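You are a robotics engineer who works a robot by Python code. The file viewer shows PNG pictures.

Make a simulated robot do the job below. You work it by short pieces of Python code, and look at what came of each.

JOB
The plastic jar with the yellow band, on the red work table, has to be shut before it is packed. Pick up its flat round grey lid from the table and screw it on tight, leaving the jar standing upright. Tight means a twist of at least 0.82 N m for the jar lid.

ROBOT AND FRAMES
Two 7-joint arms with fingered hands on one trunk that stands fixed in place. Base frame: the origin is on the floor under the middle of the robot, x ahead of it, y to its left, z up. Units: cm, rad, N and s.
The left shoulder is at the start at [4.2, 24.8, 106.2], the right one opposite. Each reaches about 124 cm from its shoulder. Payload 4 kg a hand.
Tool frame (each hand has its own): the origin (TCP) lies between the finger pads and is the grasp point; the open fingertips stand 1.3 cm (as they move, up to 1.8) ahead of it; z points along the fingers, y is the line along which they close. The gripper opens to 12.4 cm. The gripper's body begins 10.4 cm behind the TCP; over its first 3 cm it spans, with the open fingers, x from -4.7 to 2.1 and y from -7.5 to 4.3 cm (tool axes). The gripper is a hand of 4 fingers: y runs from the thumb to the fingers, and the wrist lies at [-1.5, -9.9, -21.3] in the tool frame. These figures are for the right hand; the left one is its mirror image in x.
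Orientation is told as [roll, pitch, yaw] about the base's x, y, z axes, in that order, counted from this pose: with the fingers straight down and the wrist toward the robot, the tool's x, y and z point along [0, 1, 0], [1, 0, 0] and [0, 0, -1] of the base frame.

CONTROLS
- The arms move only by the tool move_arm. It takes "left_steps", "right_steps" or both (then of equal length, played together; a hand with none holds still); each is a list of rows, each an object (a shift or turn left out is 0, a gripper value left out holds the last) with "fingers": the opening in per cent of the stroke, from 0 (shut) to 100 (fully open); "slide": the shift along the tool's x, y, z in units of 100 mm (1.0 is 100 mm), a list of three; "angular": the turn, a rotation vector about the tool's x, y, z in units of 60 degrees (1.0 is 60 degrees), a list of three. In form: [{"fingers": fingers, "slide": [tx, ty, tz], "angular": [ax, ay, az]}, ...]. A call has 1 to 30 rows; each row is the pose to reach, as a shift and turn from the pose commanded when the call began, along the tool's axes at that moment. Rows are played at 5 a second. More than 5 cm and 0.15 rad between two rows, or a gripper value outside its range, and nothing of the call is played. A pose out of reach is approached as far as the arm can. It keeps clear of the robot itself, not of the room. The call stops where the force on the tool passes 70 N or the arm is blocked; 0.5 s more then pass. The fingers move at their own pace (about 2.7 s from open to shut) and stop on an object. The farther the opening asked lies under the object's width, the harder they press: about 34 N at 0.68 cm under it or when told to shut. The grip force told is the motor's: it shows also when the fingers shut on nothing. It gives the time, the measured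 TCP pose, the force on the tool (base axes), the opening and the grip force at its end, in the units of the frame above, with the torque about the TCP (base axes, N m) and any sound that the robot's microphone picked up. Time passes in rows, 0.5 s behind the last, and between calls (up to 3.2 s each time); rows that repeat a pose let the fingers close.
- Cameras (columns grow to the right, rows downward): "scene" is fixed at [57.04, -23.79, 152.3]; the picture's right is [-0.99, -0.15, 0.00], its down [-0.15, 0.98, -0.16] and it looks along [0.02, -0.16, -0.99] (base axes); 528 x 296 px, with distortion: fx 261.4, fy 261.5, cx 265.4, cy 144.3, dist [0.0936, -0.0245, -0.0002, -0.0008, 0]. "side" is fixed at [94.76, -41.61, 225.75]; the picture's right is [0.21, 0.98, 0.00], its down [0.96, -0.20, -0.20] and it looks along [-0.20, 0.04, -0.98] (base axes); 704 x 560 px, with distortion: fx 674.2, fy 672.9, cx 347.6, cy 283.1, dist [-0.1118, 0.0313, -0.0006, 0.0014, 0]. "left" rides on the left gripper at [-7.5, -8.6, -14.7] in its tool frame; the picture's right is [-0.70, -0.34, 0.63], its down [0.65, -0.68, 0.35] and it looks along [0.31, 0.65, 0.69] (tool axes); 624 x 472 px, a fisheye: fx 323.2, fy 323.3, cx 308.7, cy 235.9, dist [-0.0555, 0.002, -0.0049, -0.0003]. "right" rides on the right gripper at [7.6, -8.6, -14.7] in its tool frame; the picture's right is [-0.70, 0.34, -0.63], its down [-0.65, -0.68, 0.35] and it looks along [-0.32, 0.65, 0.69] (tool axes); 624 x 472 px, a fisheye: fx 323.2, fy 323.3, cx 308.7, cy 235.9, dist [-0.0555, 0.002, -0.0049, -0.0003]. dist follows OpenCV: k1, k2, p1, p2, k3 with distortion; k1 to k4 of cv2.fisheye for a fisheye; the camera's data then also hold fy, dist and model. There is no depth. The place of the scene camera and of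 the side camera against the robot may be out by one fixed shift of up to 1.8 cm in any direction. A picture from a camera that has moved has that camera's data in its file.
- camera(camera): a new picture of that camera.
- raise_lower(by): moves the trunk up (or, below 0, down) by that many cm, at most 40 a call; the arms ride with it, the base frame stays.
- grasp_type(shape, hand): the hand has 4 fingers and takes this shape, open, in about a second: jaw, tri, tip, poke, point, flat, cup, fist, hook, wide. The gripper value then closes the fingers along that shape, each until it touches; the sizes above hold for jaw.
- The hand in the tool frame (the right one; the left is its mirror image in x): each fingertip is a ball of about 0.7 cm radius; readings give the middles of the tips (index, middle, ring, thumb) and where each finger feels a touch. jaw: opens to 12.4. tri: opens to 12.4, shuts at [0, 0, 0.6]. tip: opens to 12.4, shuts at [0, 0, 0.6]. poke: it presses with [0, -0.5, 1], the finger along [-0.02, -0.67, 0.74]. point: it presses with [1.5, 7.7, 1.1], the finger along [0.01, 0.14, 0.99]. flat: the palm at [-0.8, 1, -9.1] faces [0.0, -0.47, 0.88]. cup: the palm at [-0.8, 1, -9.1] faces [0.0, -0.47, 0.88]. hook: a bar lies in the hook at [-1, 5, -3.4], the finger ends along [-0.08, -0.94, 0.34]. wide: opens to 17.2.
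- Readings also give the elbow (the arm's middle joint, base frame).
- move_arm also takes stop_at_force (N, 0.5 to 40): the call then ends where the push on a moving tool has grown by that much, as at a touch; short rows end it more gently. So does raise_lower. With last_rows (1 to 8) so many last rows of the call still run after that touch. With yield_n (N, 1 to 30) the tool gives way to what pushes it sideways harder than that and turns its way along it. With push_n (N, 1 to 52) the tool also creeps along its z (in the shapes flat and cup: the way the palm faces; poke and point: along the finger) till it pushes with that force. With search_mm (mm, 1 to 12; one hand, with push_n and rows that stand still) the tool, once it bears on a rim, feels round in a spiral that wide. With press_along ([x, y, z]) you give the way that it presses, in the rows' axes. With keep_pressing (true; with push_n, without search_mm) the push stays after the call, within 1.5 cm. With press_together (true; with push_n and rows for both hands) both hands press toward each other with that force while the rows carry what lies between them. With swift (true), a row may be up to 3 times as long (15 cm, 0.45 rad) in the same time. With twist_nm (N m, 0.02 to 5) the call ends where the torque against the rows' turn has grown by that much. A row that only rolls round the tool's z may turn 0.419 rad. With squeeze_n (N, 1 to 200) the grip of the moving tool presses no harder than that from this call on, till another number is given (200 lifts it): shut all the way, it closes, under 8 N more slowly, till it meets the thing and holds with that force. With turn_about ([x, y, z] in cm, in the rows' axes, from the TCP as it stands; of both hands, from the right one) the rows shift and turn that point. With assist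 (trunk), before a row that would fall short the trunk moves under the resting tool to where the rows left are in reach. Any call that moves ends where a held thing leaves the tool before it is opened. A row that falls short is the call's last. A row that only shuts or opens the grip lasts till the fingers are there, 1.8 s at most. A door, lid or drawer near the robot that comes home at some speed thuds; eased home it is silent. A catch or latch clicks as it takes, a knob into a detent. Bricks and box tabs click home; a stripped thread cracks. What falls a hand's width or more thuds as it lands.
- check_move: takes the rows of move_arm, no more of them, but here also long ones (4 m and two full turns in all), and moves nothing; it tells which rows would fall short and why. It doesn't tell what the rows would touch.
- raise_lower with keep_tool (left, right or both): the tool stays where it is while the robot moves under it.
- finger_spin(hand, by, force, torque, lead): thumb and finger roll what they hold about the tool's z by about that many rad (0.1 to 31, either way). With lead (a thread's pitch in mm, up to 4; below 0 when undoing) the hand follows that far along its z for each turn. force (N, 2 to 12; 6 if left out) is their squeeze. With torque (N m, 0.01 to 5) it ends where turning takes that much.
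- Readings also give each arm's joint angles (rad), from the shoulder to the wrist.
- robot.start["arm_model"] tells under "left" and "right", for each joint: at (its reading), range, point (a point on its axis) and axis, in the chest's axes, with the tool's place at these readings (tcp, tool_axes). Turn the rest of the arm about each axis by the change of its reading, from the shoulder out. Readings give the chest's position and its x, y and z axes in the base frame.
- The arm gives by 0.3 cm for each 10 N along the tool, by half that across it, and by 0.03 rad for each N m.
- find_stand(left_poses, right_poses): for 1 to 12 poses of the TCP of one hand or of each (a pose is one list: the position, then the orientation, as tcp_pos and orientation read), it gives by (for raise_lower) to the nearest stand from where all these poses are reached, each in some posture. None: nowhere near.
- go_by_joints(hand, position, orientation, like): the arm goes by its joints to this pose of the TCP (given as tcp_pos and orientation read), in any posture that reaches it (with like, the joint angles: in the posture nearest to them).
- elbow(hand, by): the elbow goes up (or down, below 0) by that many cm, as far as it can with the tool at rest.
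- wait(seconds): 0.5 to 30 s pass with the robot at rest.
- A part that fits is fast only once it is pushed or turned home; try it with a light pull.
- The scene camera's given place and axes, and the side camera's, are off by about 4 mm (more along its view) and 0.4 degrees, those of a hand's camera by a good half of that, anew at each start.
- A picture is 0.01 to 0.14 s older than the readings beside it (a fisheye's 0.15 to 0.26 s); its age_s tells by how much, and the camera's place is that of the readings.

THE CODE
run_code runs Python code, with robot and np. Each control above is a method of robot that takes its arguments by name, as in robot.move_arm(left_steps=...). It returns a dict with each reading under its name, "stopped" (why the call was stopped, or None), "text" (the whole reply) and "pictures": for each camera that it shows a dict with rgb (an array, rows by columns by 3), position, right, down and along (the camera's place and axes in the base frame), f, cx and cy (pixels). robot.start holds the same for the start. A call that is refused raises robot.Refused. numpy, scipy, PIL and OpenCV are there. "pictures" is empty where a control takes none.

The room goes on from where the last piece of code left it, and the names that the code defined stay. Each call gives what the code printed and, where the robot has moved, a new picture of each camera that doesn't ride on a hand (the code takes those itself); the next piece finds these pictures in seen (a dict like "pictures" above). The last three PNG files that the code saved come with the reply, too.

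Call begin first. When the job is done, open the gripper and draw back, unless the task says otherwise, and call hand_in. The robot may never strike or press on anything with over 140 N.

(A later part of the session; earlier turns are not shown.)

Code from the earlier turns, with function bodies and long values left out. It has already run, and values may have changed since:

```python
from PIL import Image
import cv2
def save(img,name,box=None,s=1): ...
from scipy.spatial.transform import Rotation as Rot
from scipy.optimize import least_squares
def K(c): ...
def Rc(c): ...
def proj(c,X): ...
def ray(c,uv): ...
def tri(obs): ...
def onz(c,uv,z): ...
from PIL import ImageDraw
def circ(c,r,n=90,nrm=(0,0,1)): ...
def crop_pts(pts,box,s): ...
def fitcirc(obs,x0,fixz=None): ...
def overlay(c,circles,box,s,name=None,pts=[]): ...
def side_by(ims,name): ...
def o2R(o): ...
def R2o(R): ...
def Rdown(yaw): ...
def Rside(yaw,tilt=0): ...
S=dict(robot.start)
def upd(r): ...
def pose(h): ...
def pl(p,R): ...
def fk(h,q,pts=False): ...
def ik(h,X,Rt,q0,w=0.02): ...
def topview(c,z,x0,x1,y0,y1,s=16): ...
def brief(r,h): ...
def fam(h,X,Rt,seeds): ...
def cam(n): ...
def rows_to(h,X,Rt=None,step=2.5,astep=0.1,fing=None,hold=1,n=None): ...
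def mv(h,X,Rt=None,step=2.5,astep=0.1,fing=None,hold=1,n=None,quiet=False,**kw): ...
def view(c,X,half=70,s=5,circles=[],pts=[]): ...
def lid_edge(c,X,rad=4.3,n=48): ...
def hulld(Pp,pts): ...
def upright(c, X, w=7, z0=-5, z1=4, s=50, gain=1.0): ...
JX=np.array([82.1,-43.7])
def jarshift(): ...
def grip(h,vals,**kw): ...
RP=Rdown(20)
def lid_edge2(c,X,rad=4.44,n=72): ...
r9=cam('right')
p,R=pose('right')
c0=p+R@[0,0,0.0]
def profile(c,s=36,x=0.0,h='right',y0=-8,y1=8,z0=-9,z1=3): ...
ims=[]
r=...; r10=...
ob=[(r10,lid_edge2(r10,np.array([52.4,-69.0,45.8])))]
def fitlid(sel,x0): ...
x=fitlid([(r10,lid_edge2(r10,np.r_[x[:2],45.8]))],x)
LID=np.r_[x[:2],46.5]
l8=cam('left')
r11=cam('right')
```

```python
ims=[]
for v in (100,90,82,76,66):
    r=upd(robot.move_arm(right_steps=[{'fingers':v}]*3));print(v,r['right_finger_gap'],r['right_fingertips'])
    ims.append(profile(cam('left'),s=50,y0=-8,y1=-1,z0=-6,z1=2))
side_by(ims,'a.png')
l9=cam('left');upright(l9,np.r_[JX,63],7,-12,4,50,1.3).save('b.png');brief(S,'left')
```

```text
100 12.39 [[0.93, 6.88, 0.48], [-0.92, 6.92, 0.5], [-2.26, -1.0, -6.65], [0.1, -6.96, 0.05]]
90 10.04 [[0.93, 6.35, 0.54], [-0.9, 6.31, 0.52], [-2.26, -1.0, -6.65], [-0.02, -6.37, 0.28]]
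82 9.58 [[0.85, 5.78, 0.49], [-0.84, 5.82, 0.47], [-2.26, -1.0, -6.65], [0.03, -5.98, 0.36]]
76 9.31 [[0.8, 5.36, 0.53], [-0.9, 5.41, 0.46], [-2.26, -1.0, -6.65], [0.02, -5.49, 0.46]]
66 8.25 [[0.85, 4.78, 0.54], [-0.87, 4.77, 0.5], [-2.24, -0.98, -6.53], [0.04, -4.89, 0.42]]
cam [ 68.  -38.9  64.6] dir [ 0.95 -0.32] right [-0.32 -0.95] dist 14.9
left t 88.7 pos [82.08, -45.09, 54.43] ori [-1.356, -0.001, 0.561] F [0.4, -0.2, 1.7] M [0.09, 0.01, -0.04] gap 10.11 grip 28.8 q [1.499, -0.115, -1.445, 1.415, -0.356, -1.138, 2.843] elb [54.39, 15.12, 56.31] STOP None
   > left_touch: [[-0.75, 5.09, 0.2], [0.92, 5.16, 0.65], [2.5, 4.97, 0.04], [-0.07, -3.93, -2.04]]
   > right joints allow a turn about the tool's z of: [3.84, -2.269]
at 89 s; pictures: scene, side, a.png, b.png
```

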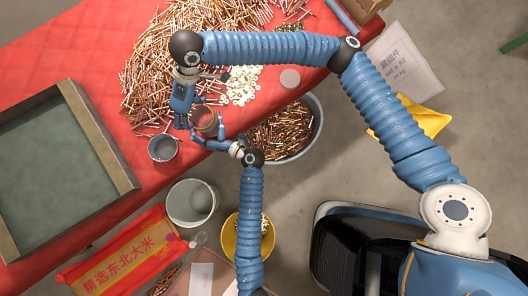

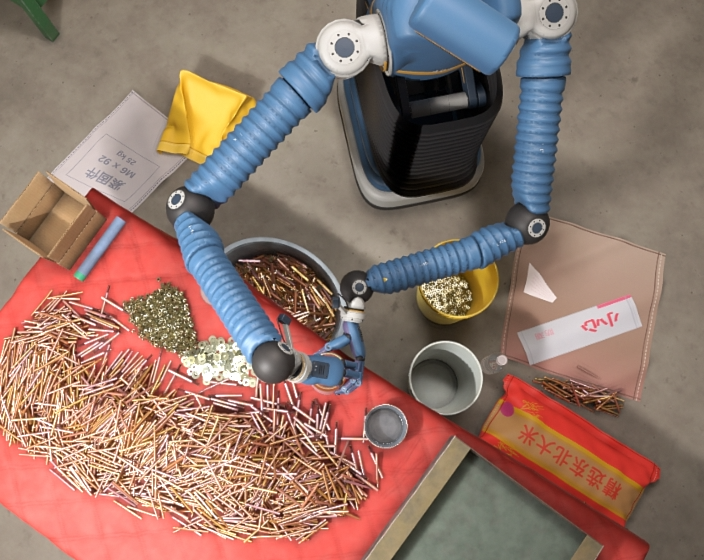

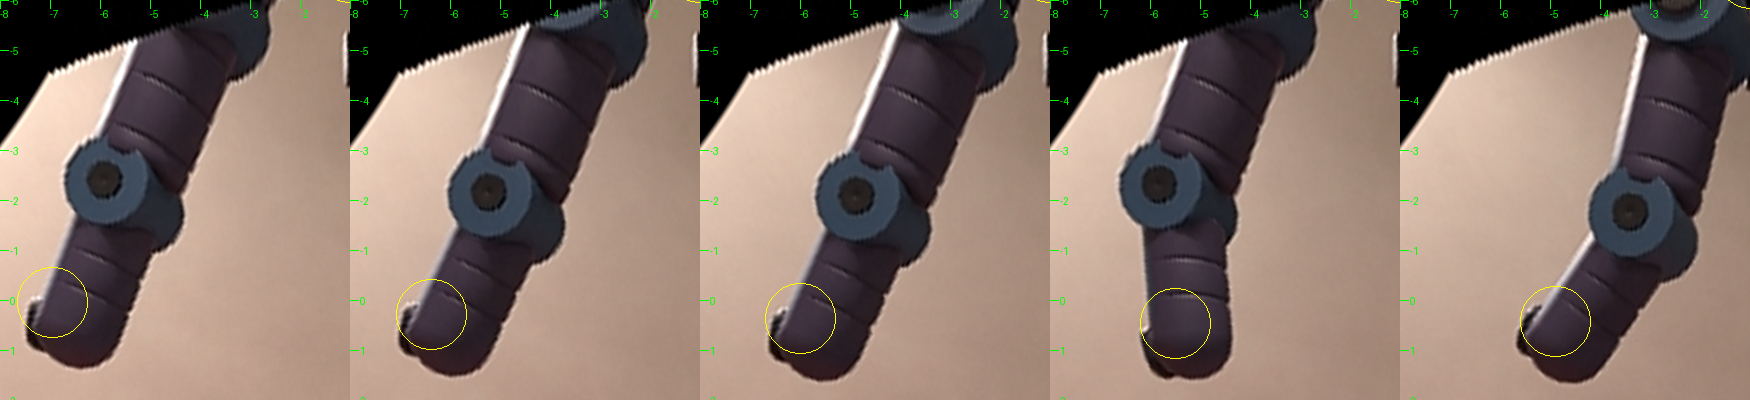

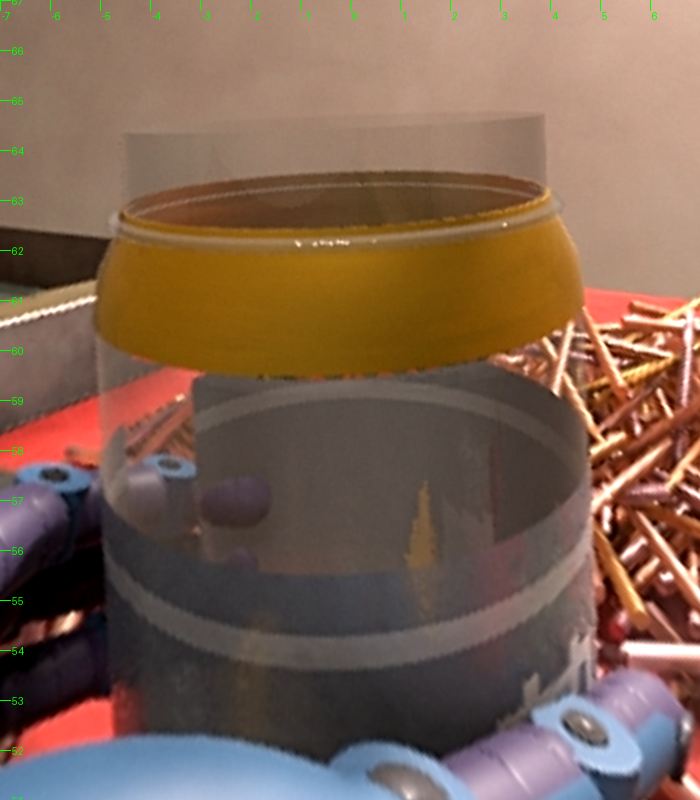

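```python
grip('left',[74,78,82,86,90,90],squeeze_n=8)
ims=[]
for v in (79,77,75,74,73,72,71):
    upd(robot.move_arm(right_steps=[{'fingers':v+4}]*2))
    r=upd(robot.move_arm(right_steps=[{'fingers':v}]*5));print(v,r['right_finger_gap'],r['right_fingertips'])
    ims.append(profile(cam('left'),s=42,y0=-7,y1=-1,z0=-6,z1=2))
side_by(ims,'a.png')
l9=cam('left');upright(l9,np.r_[JX,63],7,-12,4,50,1.3).save('b.png')
```

```text
left t 96.0 pos [82.08, -45.08, 54.39] ori [-1.358, 0.0, 0.561] F [-0.1, -0.2, 0.3] M [0.01, 0.01, 0.0] gap 11.01 grip 0.2 q [1.499, -0.115, -1.443, 1.415, -0.358, -1.138, 2.843] elb [53.92, 15.46, 56.15] STOP None
   > left joints allow a turn about the tool's z of: [3.491, -1.571]
   tips [[-0.95, 6.33, 0.43], [0.91, 6.18, 0.43], [2.43, 6.27, 0.07], [0.01, -6.32, 0.3]]
79 9.87 [[0.81, 5.63, 0.49], [-0.86, 5.63, 0.53], [-2.24, -0.98, -6.53], [-0.01, -5.64, 0.38]]
77 9.31 [[0.82, 5.4, 0.61], [-0.93, 5.34, 0.52], [-2.32, -1.02, -6.79], [0.0, -5.65, 0.34]]
75 9.29 [[0.85, 5.26, 0.48], [-0.95, 5.3, 0.52], [-2.46, -1.05, -6.67], [-0.09, -5.47, 0.34]]
74 8.99 [[0.73, 5.23, 0.52], [-0.93, 5.26, 0.49], [-2.46, -1.05, -6.67], [-0.04, -5.43, 0.52]]
73 9.02 [[0.82, 5.22, 0.49], [-0.9, 5.2, 0.48], [-2.46, -1.05, -6.67], [0.02, -5.42, 0.71]]
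72 9.0 [[0.8, 5.25, 0.56], [-0.95, 5.18, 0.56], [-2.46, -1.05, -6.67], [0.0, -5.23, 0.59]]
71 8.78 [[0.85, 5.14, 0.48], [-0.86, 5.09, 0.48], [-2.39, -1.1, -6.73], [-0.06, -5.17, 0.42]]
cam [ 68.  -39.   64.7] dir [ 0.95 -0.32] right [-0.32 -0.95] dist 14.8
at 112 s; pictures: scene, side, a.png, b.png
```

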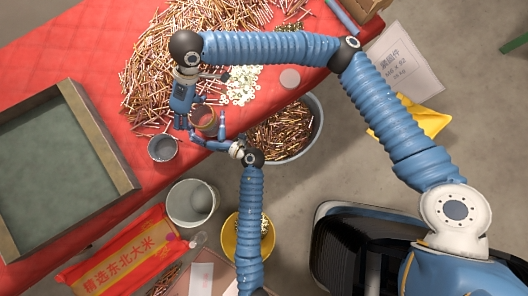

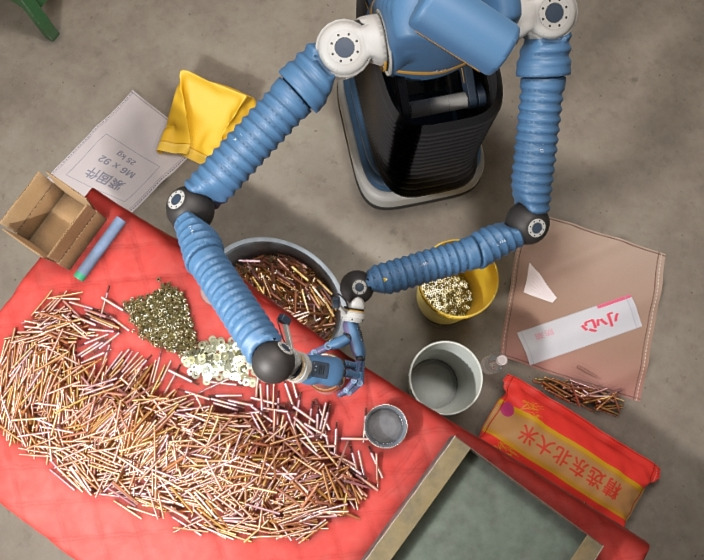

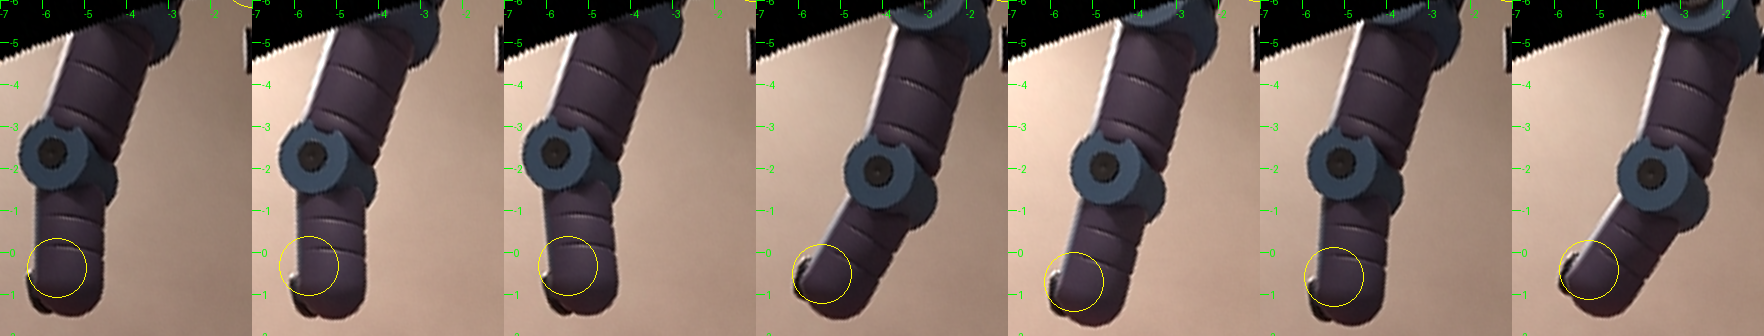

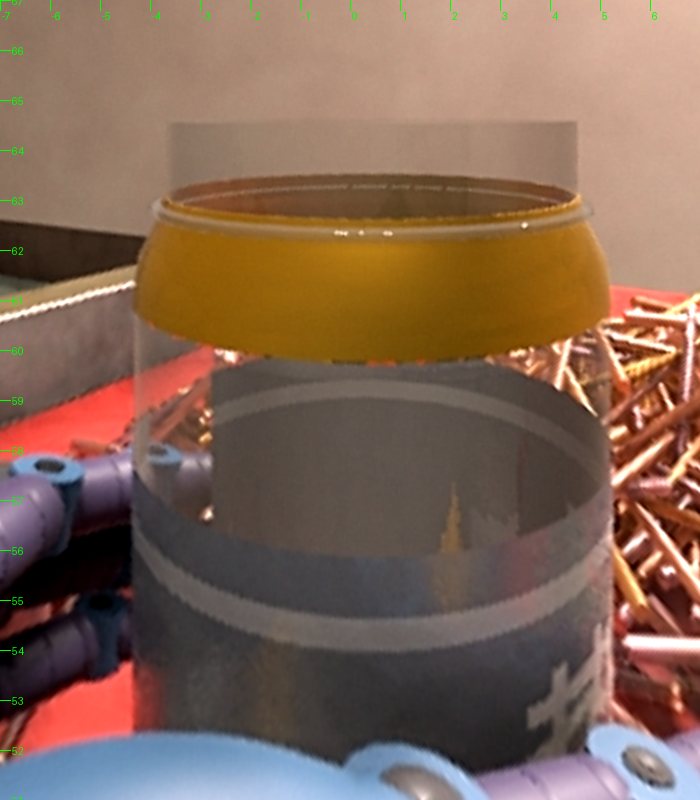

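```python
def scan(vals,name):
    ims=[]
    for v in vals:
        r=upd(robot.move_arm(right_steps=[{'fingers':v+4}]+[{'fingers':v}]*4));print(v,r['right_finger_gap'],r['right_fingertips'][0],r['right_fingertips'][3])
        im=profile(cam('left'),s=36,y0=-7,y1=-1,z0=-6,z1=2);ImageDraw.Draw(im).text((150,250),str(v),fill='black');ims.append(im)
    side_by(ims,name)
scan((72.5,72,71.5,70.5,70,69.5,69,68.5),'a.png')
scan((68,67.5,67,66.5,65,64,63,62),'b.png')
```

```text
72.5 9.05 [0.88, 5.18, 0.49] [-0.02, -5.43, 0.62]
72 8.98 [0.89, 5.08, 0.57] [0.07, -5.34, 0.67]
71.5 8.9 [0.89, 5.08, 0.57] [0.05, -5.31, 0.6]
70.5 8.78 [0.89, 5.08, 0.57] [-0.06, -5.14, 0.42]
70 8.77 [0.89, 5.08, 0.57] [-0.06, -5.14, 0.42]
69.5 8.68 [0.91, 5.05, 0.43] [0.02, -5.12, 0.38]
69 8.52 [0.91, 5.05, 0.43] [-0.04, -5.0, 0.45]
68.5 8.57 [0.93, 4.88, 0.47] [-0.15, -5.11, 0.38]
68 8.36 [0.93, 4.88, 0.47] [-0.04, -4.97, 0.38]
67.5 8.29 [0.93, 4.88, 0.47] [-0.04, -4.97, 0.38]
67 8.4 [0.93, 4.88, 0.47] [-0.04, -4.97, 0.38]
66.5 8.2 [0.86, 4.77, 0.52] [0.04, -4.88, 0.31]
65 8.06 [0.91, 4.75, 0.49] [0.0, -4.82, 0.4]
64 7.9 [0.91, 4.75, 0.49] [0.0, -4.82, 0.4]
63 7.88 [0.9, 4.6, 0.54] [0.01, -4.83, 0.49]
62 7.62 [0.84, 4.51, 0.44] [0.02, -4.6, 0.58]
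at 134 s; pictures: scene, side, a.png, b.png
```

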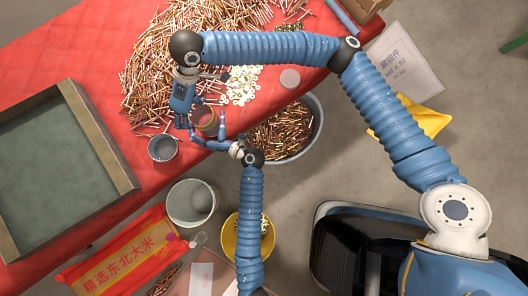

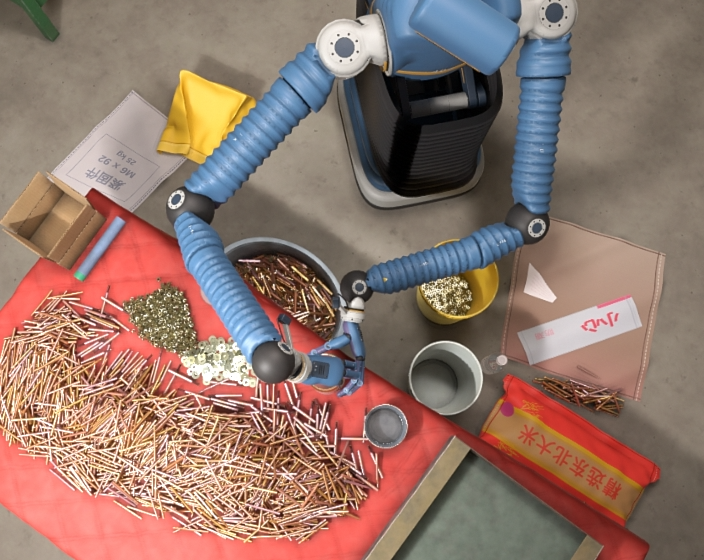

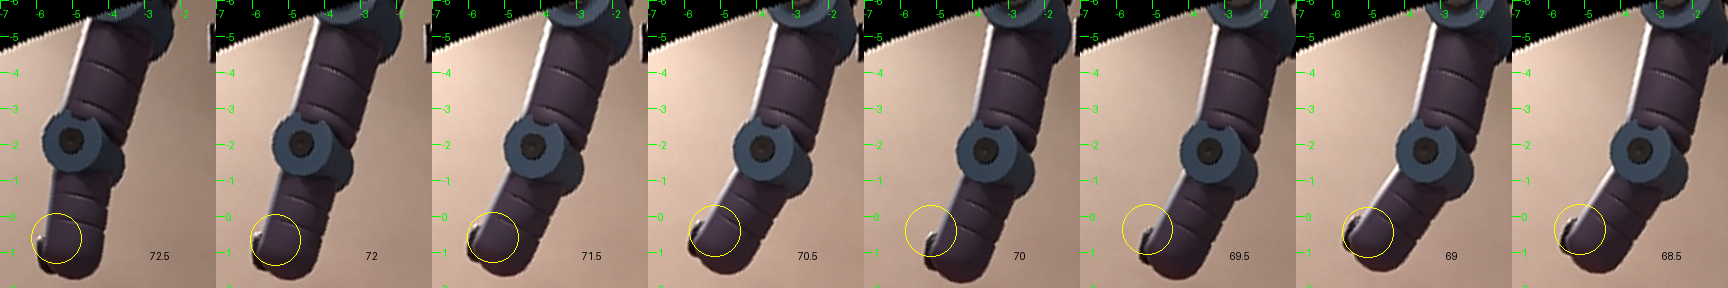

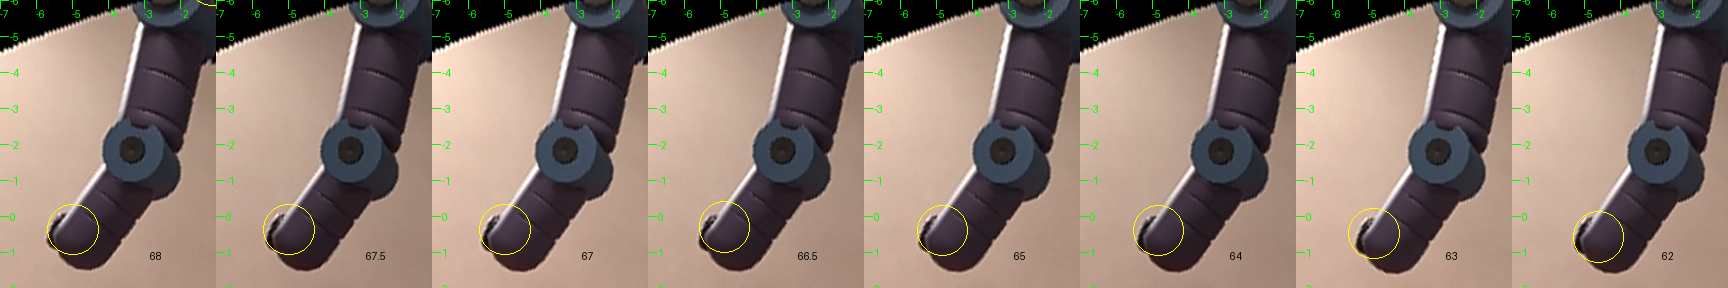

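```python
mv('right',[70,-56,72],Rdown(60),step=3.5,fing=88)
RP=Rdown(60)
mv('right',[LID[0],LID[1],52],RP,step=3)
r12=cam('right')
x=fitlid([(r12,lid_edge2(r12,np.r_[LID[:2],45.8]))],LID)
view(r12,LID,110,4,[circ(LID,4.42,60),circ(LID-[0,0,1.45],4.42,60)])[0].save('a.png')
```

```text
right t 136.1 pos [69.85, -55.88, 71.83] ori [0.003, 0.0, 1.048] F [-0.4, -0.4, -0.2] M [0.01, -0.02, -0.02] gap 10.85 grip 0.0 q [1.445, 1.388, -0.644, 1.766, 1.939, -1.408, -0.691] elb [21.58, -75.62, 78.19] STOP None
   > right joints allow a turn about the tool's z of: [2.269, -2.269]
right t 138.8 pos [53.05, -69.13, 51.75] ori [0.003, 0.0, 1.048] F [0.6, -0.2, -0.1] M [-0.03, -0.03, 0.01] gap 10.85 grip 0.1 q [1.215, 1.843, -1.103, 1.845, 2.367, -0.929, -1.368] elb [4.48, -75.73, 92.03] STOP None
   > right joints allow a turn about the tool's z of: [1.571, -1.92]
lid [ 52.71 -69.11   4.29] 0.57 53
at 139 s; pictures: scene, side, a.png
```

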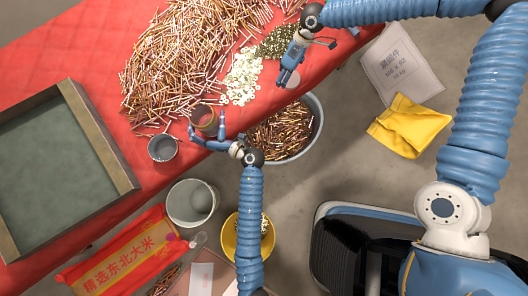

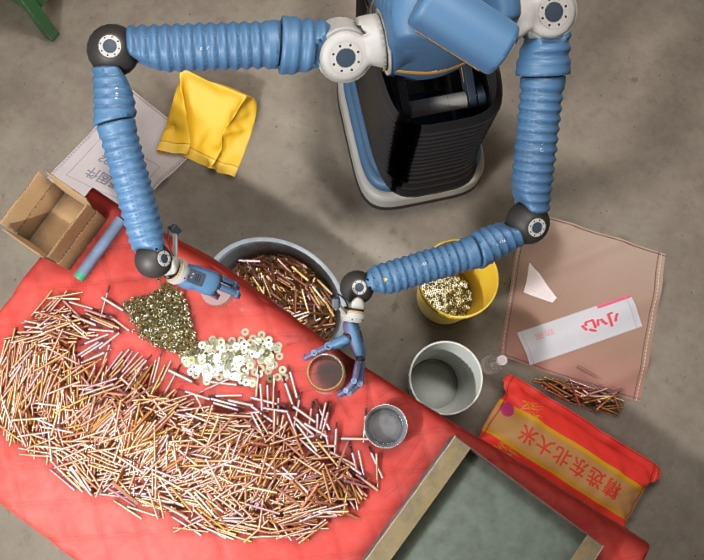

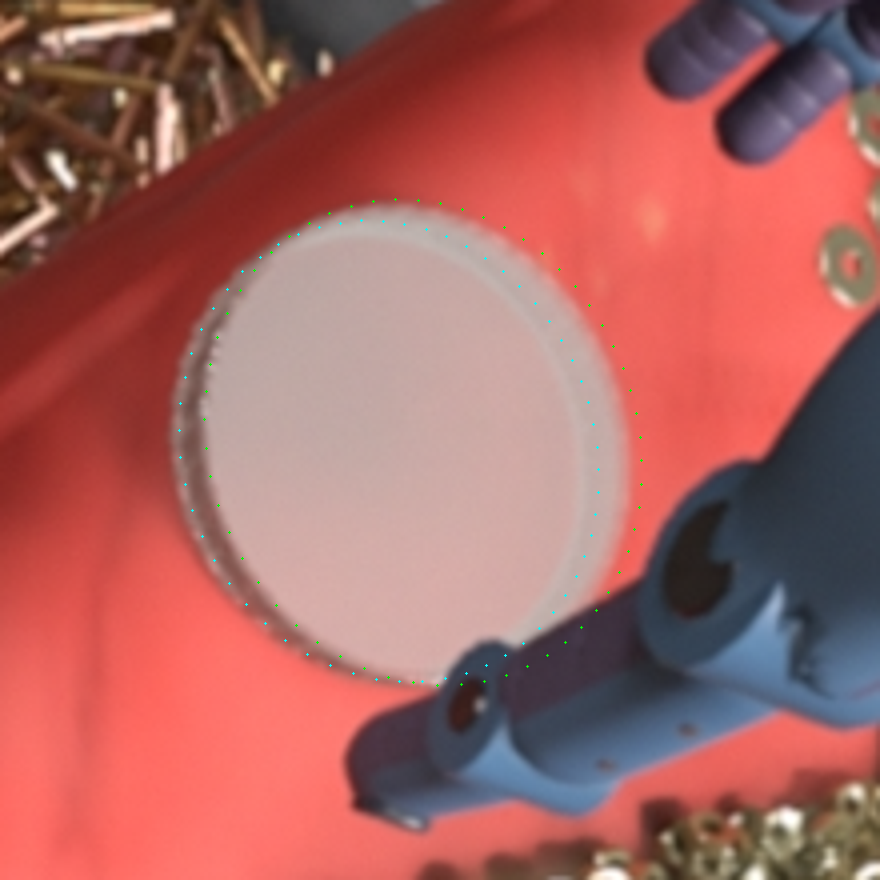

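```python
LID=np.array([52.8,-69.1,46.5])
mv('right',[LID[0],LID[1],47.3],RP,fing=84)
mv('right',[LID[0],LID[1],45.8],RP,n=14,stop_at_force=2.5)
r=upd(robot.move_arm(right_steps=[{'slide':[0,0,-0.012]}]*2));brief(r,'right')
grip('right',[78,77,77,77])
r13=cam('right');x=fitlid([(r13,lid_edge2(r13,np.r_[LID[:2],45.8]))],LID)
grip('right',[72,68,66,66,66,66],squeeze_n=2.5)
r14=cam('right')
side_by([view(c,LID,130,3)[0] for c in (r13,r14)],'a.png')
```

```text
right t 140.4 pos [52.8, -69.21, 47.66] ori [-0.007, 0.002, 1.048] F [0.7, -0.2, -0.2] M [-0.02, 0.01, -0.04] gap 10.3 grip 0.0 q [1.196, 1.815, -1.155, 1.833, 2.367, -0.864, -1.421] elb [5.19, -76.52, 90.61] STOP None
   > right joints allow a turn about the tool's z of: [0.873, -2.269]
right t 143.5 pos [52.8, -69.12, 46.25] ori [-0.002, -0.009, 1.05] F [0.8, -0.4, 1.5] M [0.06, -0.08, -0.03] gap 10.29 grip 0.0 q [1.192, 1.799, -1.175, 1.819, 2.384, -0.853, -1.445] elb [5.9, -76.2, 90.3] STOP stopped in row 13 (right hand): the force on the tool changed by as much as was asked; the commanded pose now lies on the row's line, as far along as the tool got
   > right_touch: [-, [-1.1, 5.9, 1.28], -, -]
   > right joints allow a turn about the tool's z of: [0.873, -2.269]
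   > stopped in row 13 (right hand): the force on the tool changed by as much as was asked; the commanded pose now lies on the row's line, as far along as the tool got
right t 144.4 pos [52.74, -69.05, 46.29] ori [-0.002, -0.008, 1.05] F [0.2, 1.0, -0.3] M [-0.01, -0.01, 0.01] gap 10.38 grip 0.1 q [1.192, 1.801, -1.171, 1.82, 2.381, -0.855, -1.44] elb [5.57, -76.16, 90.52] STOP None
   > right joints allow a turn about the tool's z of: [0.873, -2.269]
right t 145.8 pos [52.74, -69.05, 46.29] ori [0.001, -0.003, 1.048] F [0.3, -0.2, -0.5] M [0.0, 0.01, 0.0] gap 9.34 grip 0.1 q [1.19, 1.801, -1.171, 1.82, 2.379, -0.855, -1.44] elb [5.57, -76.16, 90.52] STOP None
   > right joints allow a turn about the tool's z of: [0.873, -2.269]
   tips [[0.9, 5.51, 0.46], [-0.93, 5.42, 0.57], [-2.37, -1.0, -6.64], [-0.08, -5.58, 0.39]]
lid [ 52.87 -69.19   4.4 ] 0.43 34
right t 147.8 pos [52.73, -69.1, 46.38] ori [0.001, -0.002, 1.048] F [-1.3, -1.3, 2.3] M [-0.1, 0.02, 0.0] gap 8.84 grip 2.6 q [1.19, 1.803, -1.169, 1.82, 2.375, -0.857, -1.436] elb [5.57, -76.16, 90.52] STOP None
   > right_touch: [-, [-0.83, 4.51, 0.53], -, [0.0, -4.1, -0.21]]
   > right joints allow a turn about the tool's z of: [0.873, -2.269]
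   tips [[0.9, 5.13, 0.45], [-0.91, 5.15, 0.5], [-2.42, -0.86, -7.16], [-0.05, -5.26, 0.46]]
at 148 s; pictures: scene, side, a.png
```

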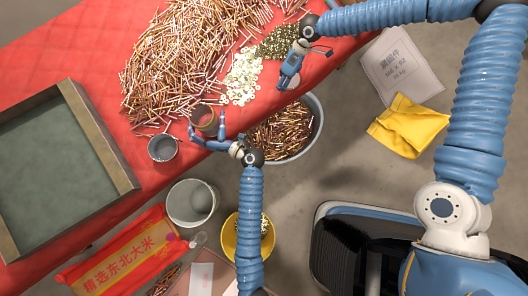

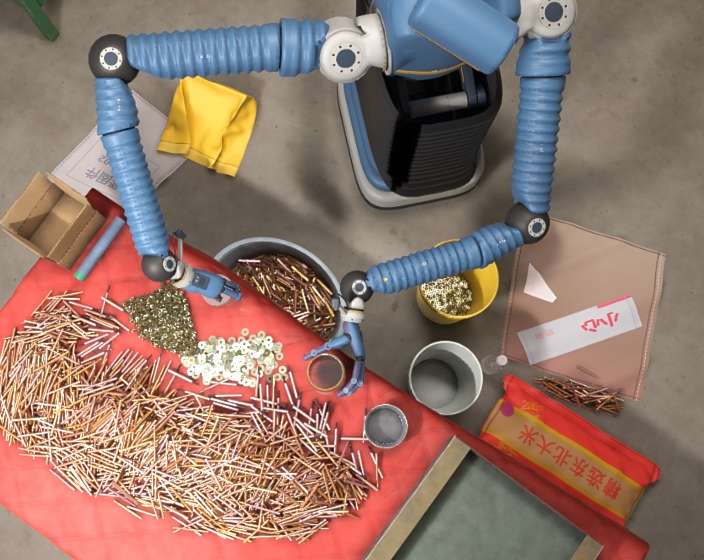

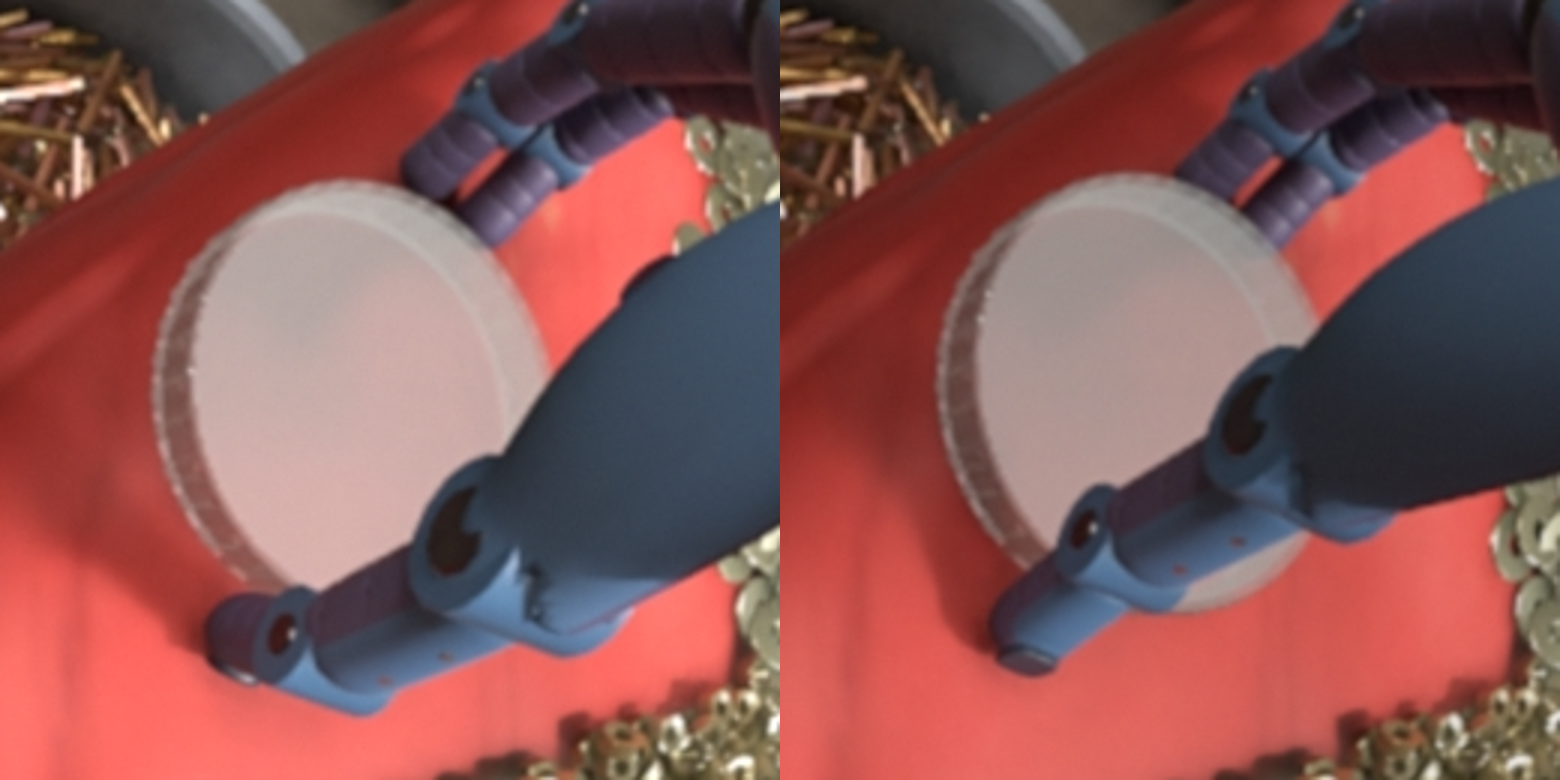

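```python
r=upd(robot.move_arm(right_steps=[{'slide':[0,0,-0.08*i/8]} for i in list(range(1,9))+[8,8,8]]));brief(r,'right');print(r['right_fingertips'])
r15=cam('right')
box=view(r14,LID,130,3)[1]
side_by([overlay(c,[],box,3) for c in (r14,r15)],'a.png')
```

```text
right t 150.1 pos [52.86, -69.0, 46.96] ori [0.001, -0.003, 1.048] F [-0.1, -0.3, 0.9] M [-0.01, 0.0, 0.0] gap 8.88 grip 2.7 q [1.194, 1.808, -1.162, 1.826, 2.379, -0.864, -1.431] elb [5.42, -76.06, 90.4] STOP None
   > right_touch: [[0.63, 4.52, 0.51], [-0.85, 4.59, 0.45], -, [0.0, -4.12, 0.07]]
   > right joints allow a turn about the tool's z of: [0.873, -2.269]
[[0.9, 5.13, 0.45], [-0.91, 5.15, 0.5], [-2.42, -0.86, -7.16], [0.01, -5.03, 0.51]]
at 150 s; pictures: scene, side, a.png
```

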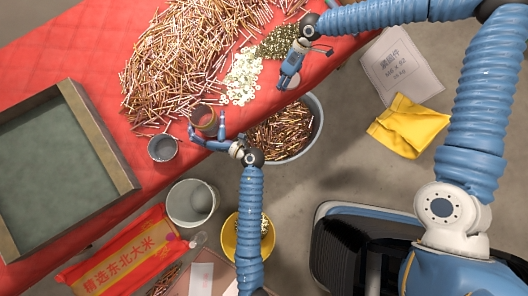

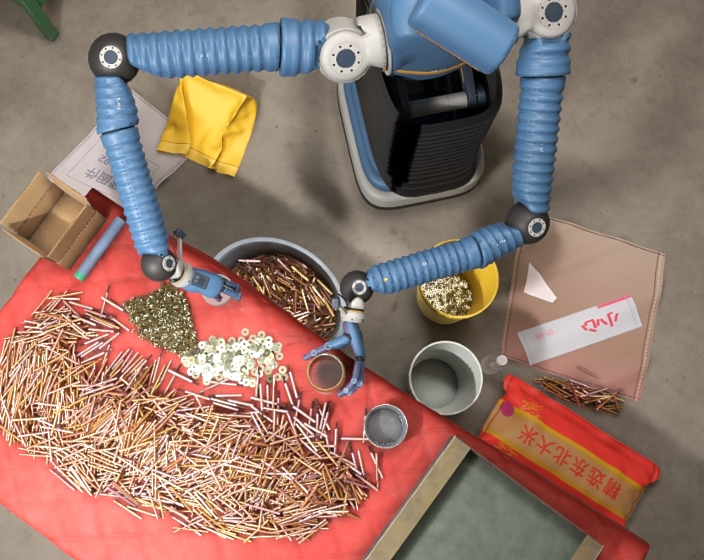

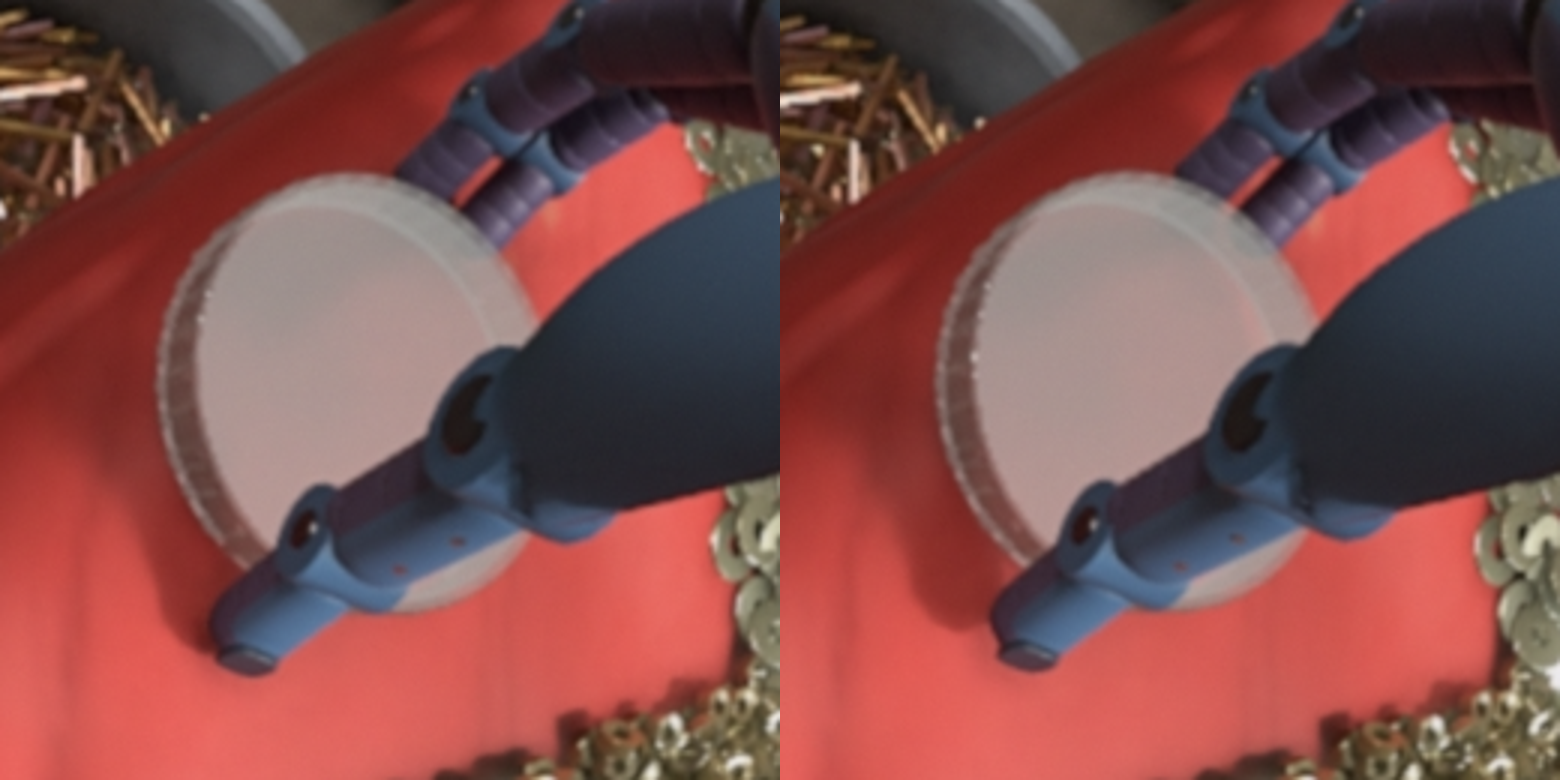

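```python
def touch(r,h='right'): return r.get(h+'_touch')
for i in range(4):
    r=upd(robot.wait(seconds=1.5));print(r['clock'],touch(r),r['right_fingertips'][3],r['right_finger_gap'],r['right_gripper_force'],r['right_wrist_force'],r['right_moment'],r['stopped'])
r16=cam('right')
side_by([overlay(c,[],box,3) for c in (r15,r16)],'a.png')
```

```text
151.6 [[0.61, 4.53, 0.49], [-0.77, 4.65, 0.52], None, [-0.06, -4.11, 0.03]] [0.01, -5.03, 0.51] 8.88 2.2 [1.0, -0.8, -0.7] [0.01, -0.02, -0.01] None
153.1 [[0.54, 4.55, 0.51], [-0.86, 4.54, 0.46], None, [-0.01, -4.08, 0.09]] [0.01, -5.03, 0.51] 8.88 2.9 [0.3, -0.3, -0.2] [-0.01, 0.03, 0.03] None
154.6 [[0.63, 4.45, 0.6], [-0.81, 4.65, 0.52], None, [0.04, -4.15, 0.01]] [0.01, -5.03, 0.51] 8.88 2.8 [-0.2, -0.7, -0.5] [0.01, 0.0, -0.02] None
156.1 [[0.62, 4.5, 0.47], [-0.8, 4.6, 0.47], None, [0.01, -4.05, 0.03]] [0.01, -5.03, 0.51] 8.88 2.6 [-0.1, 0.2, 0.1] [0.01, -0.02, -0.03] None
at 156 s; pictures: scene, side, a.png
```

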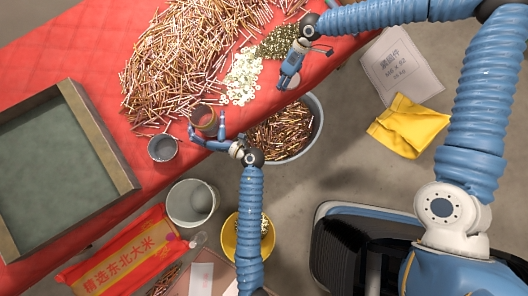

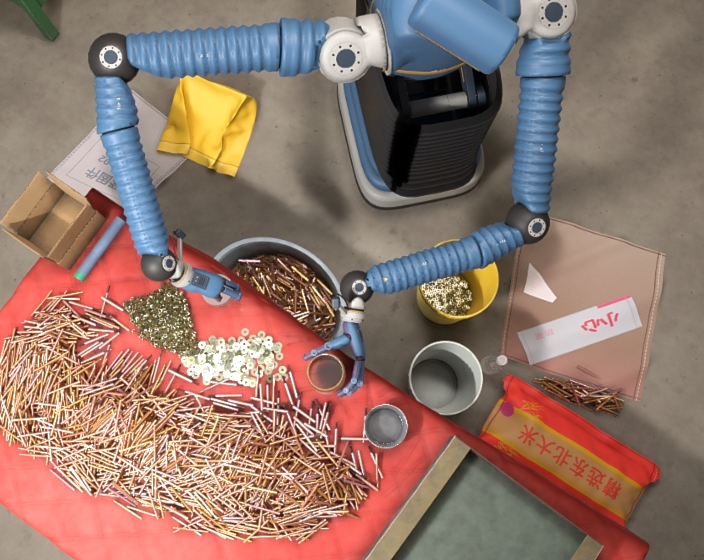

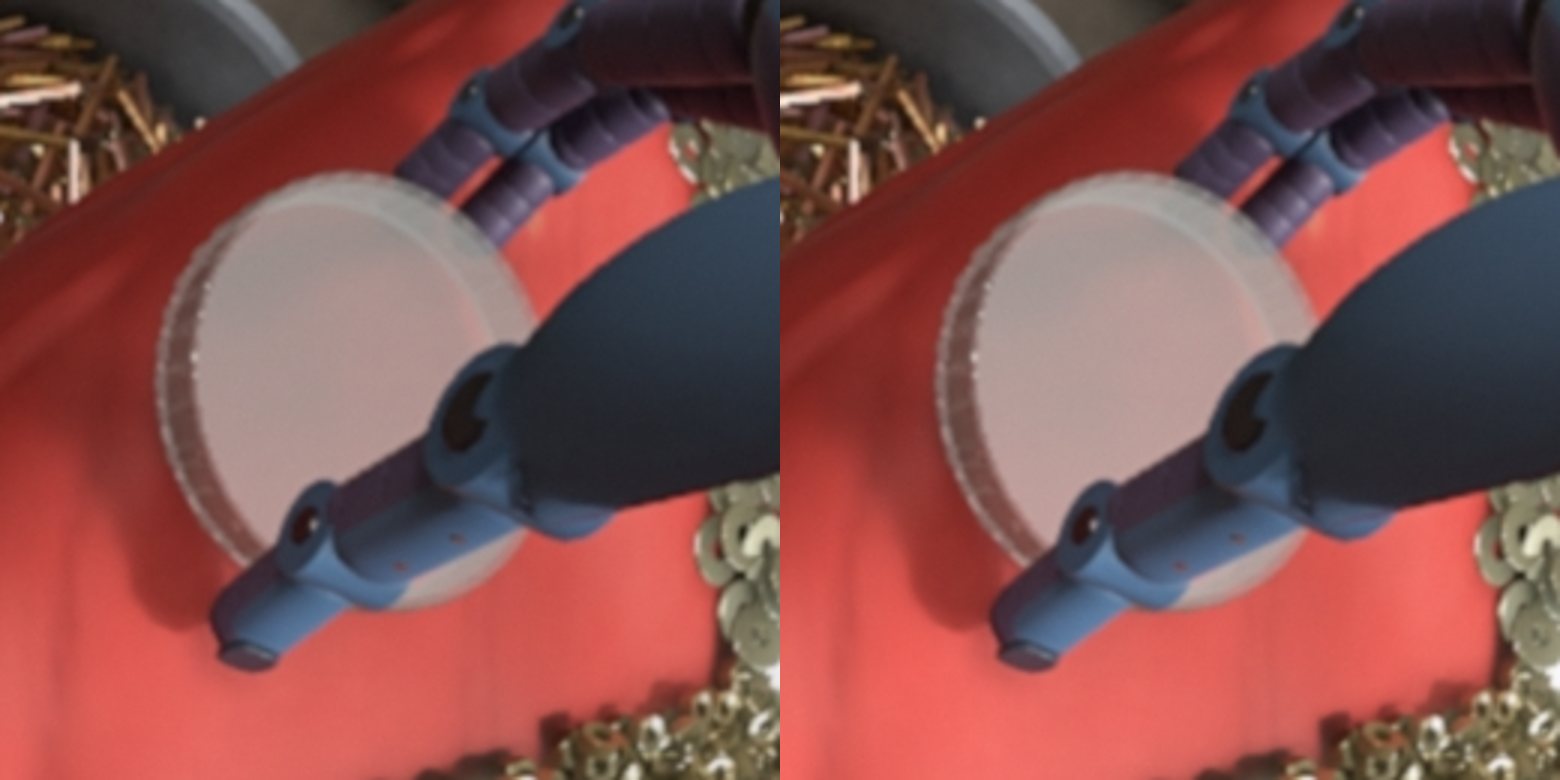

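```python
def st(r): print(r['clock'],r['right_tcp_pos'],touch(r),r['right_fingertips'][3],r['right_finger_gap'],r['right_gripper_force'],r['right_wrist_force'],r['right_moment'],r['stopped'])
r=upd(robot.move_arm(right_steps=[{'slide':[0,0,-0.12*i/6]} for i in list(range(1,7))+[6,6]]));st(r)
if not r['stopped']:
    rows=[{'slide':[-a,0,-b]} for a,b in ((.05,0),(.15,0),(.25,0),(.15,0),(0,0),(0,.05),(0,.1),(0,.05),(0,0),(0,0))]
    r=upd(robot.move_arm(right_steps=rows));st(r)
    r=upd(robot.wait(seconds=3));st(r)
r17=cam('right')
side_by([overlay(c,[],box,3) for c in (r16,r17)],'a.png')
```

```text
157.8 [52.84, -69.14, 48.23] [[0.56, 4.57, 0.49], [-0.82, 4.59, 0.44], None, [0.01, -4.11, -0.01]] [0.01, -5.03, 0.51] 8.88 2.1 [0.1, -0.8, -0.4] [-0.01, 0.02, -0.03] None
159.9 [52.72, -69.09, 48.46] [[0.59, 4.45, 0.5], [-0.88, 4.64, 0.49], None, [0.02, -4.08, -0.02]] [0.01, -5.03, 0.51] 8.88 2.8 [0.2, 0.3, -0.5] [0.03, -0.05, -0.05] None
162.9 [52.73, -69.06, 48.5] [[0.55, 4.38, 0.5], [-0.78, 4.65, 0.52], None, [-0.01, -4.1, -0.06]] [0.01, -5.03, 0.51] 8.88 1.9 [-0.5, 0.1, 0.0] [0.04, 0.01, 0.03] None
at 163 s; pictures: scene, side, a.png
```

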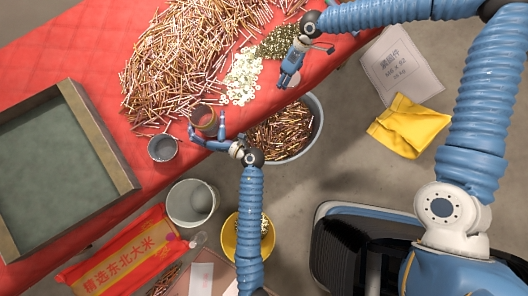

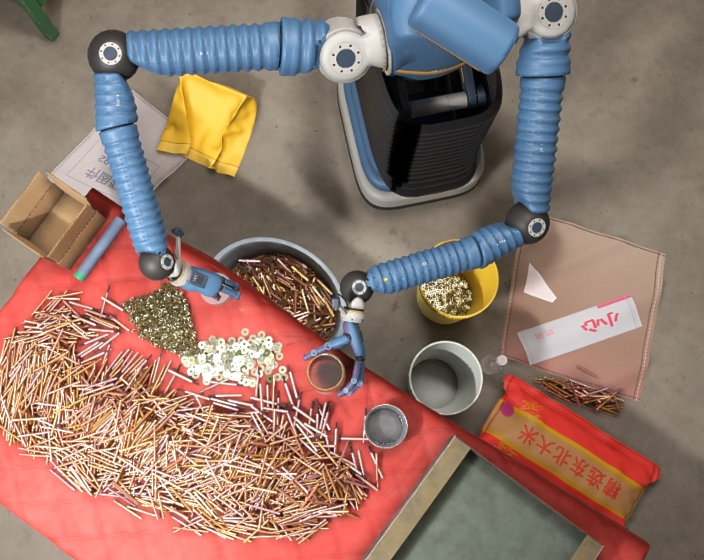

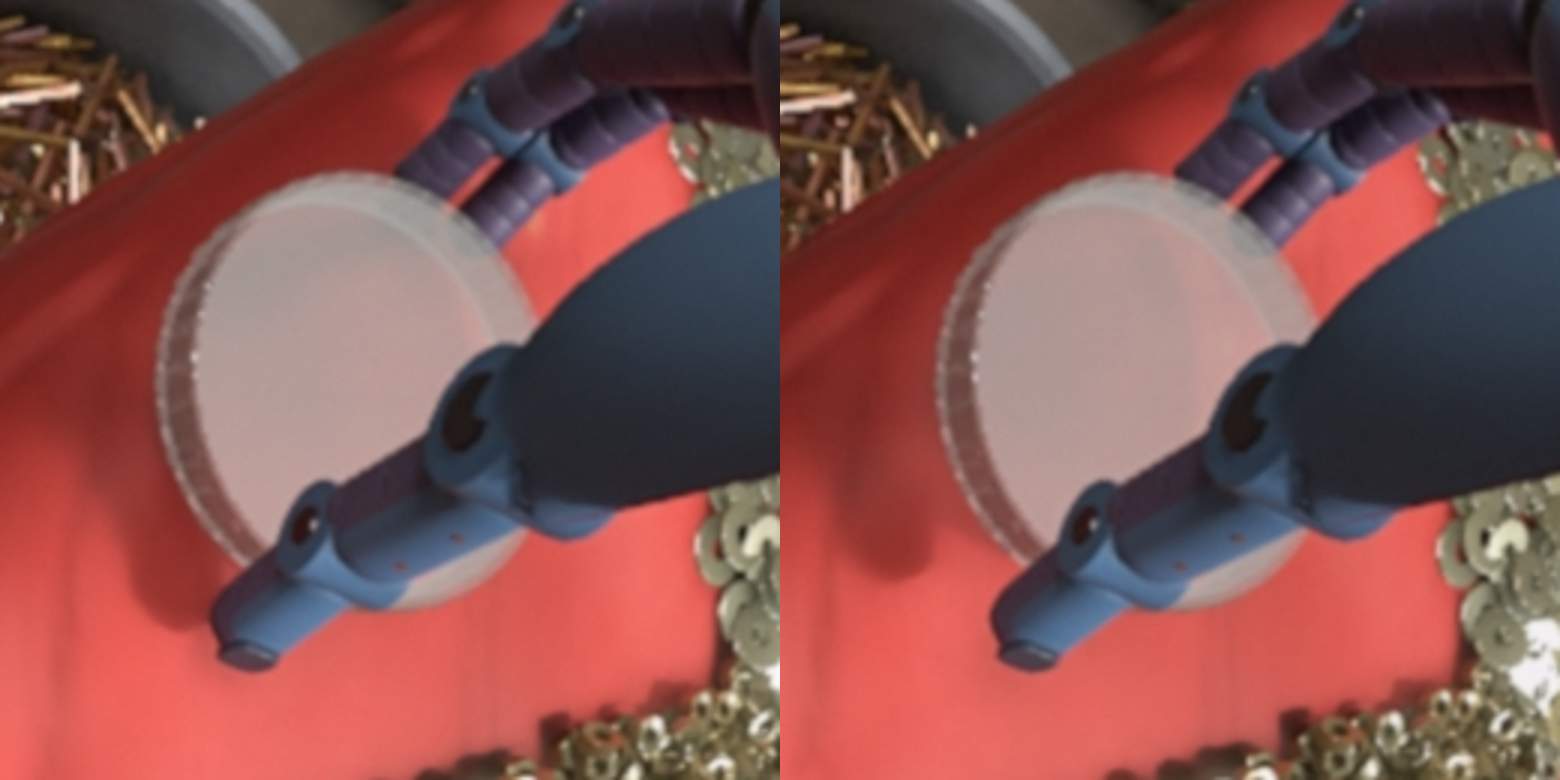

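```python
def smooth(h,X,Rt=None,n=16,hold=1,**kw):
    p,R=pose(h);d=R.T@(np.array(X,float)-p);rv=np.zeros(3) if Rt is None else Rot.from_matrix(R.T@Rt).as_rotvec()
    ss=[0.5-0.5*np.cos(np.pi*i/n) for i in range(1,n+1)]+[1]*hold
    return upd(robot.move_arm(**{h+'_steps':[{'slide':(d*s/10).tolist(),'angular':(rv*s/(np.pi/3)).tolist()} for s in ss]},**kw))
def rel(h,dw,rvw=(0,0,0),n=3,hold=1,**kw):
    p,R=pose(h);d=R.T@np.array(dw,float);rv=R.T@np.array(rvw,float)
    return upd(robot.move_arm(**{h+'_steps':[{'slide':(d*s/10).tolist(),'angular':(rv*s/(np.pi/3)).tolist()} for s in [i/n for i in range(1,n+1)]+[1]*hold]},**kw))
rel('left',[0.08,-0.42,0])
grip('left',[84,80,77,74,70,66,66],squeeze_n=10)
l10=cam('left');upright(l10,np.r_[JX,63],7,-12,4,50,1.3).save('a.png')
st(S)
r=smooth('right',[54,-68.5,52.5],n=8);st(r)
if not r['stopped']: r=smooth('right',[69,-60,53],n=16);st(r)
r18=cam('right');overlay(r18,[],box,3).save('b.png')
```

```text
left t 166.7 pos [82.27, -45.68, 54.36] ori [-1.358, 0.0, 0.561] F [0.0, 0.1, -1.2] M [-0.02, -0.02, 0.03] gap 9.0 grip 9.4 q [1.499, -0.122, -1.443, 1.4, -0.358, -1.131, 2.848] elb [53.94, 15.02, 56.0] STOP None
   > left_touch: [[-0.78, 4.71, 0.03], [0.87, 4.78, 0.21], [2.6, 4.78, 0.12], [-0.13, -4.29, -1.95]]
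   > right_touch: [[0.65, 4.5, 0.54], [-0.85, 4.57, 0.5], -, [-0.02, -4.15, -0.02]]
   > left joints allow a turn about the tool's z of: [3.316, -1.571]
   tips [[-0.81, 4.99, 0.51], [0.97, 5.22, 0.55], [2.6, 5.35, 0.03], [-0.11, -5.03, 0.76]]
cam [ 68.2 -39.3  64.8] dir [ 0.95 -0.3 ] right [-0.3  -0.95] dist 14.6
166.7 [52.74, -69.06, 48.5] [[0.65, 4.5, 0.54], [-0.85, 4.57, 0.5], None, [-0.02, -4.15, -0.02]] [0.01, -5.03, 0.51] 8.88 2.4 [-0.2, 0.3, -0.5] [0.01, -0.02, 0.01] None
168.6 [54.12, -68.55, 52.35] [[0.56, 4.51, 0.6], [-0.81, 4.55, 0.54], None, [0.02, -4.09, 0.08]] [0.01, -5.03, 0.51] 8.88 2.4 [-0.6, 0.1, -0.8] [0.02, 0.01, -0.01] None
172.1 [69.04, -59.94, 52.89] [[0.64, 4.48, 0.5], [-0.82, 4.54, 0.49], None, [-0.03, -4.07, 0.01]] [0.01, -5.03, 0.51] 8.87 2.4 [0.4, -0.2, 0.3] [0.01, 0.0, 0.0] None
at 172 s; pictures: scene, side, a.png, b.png
```

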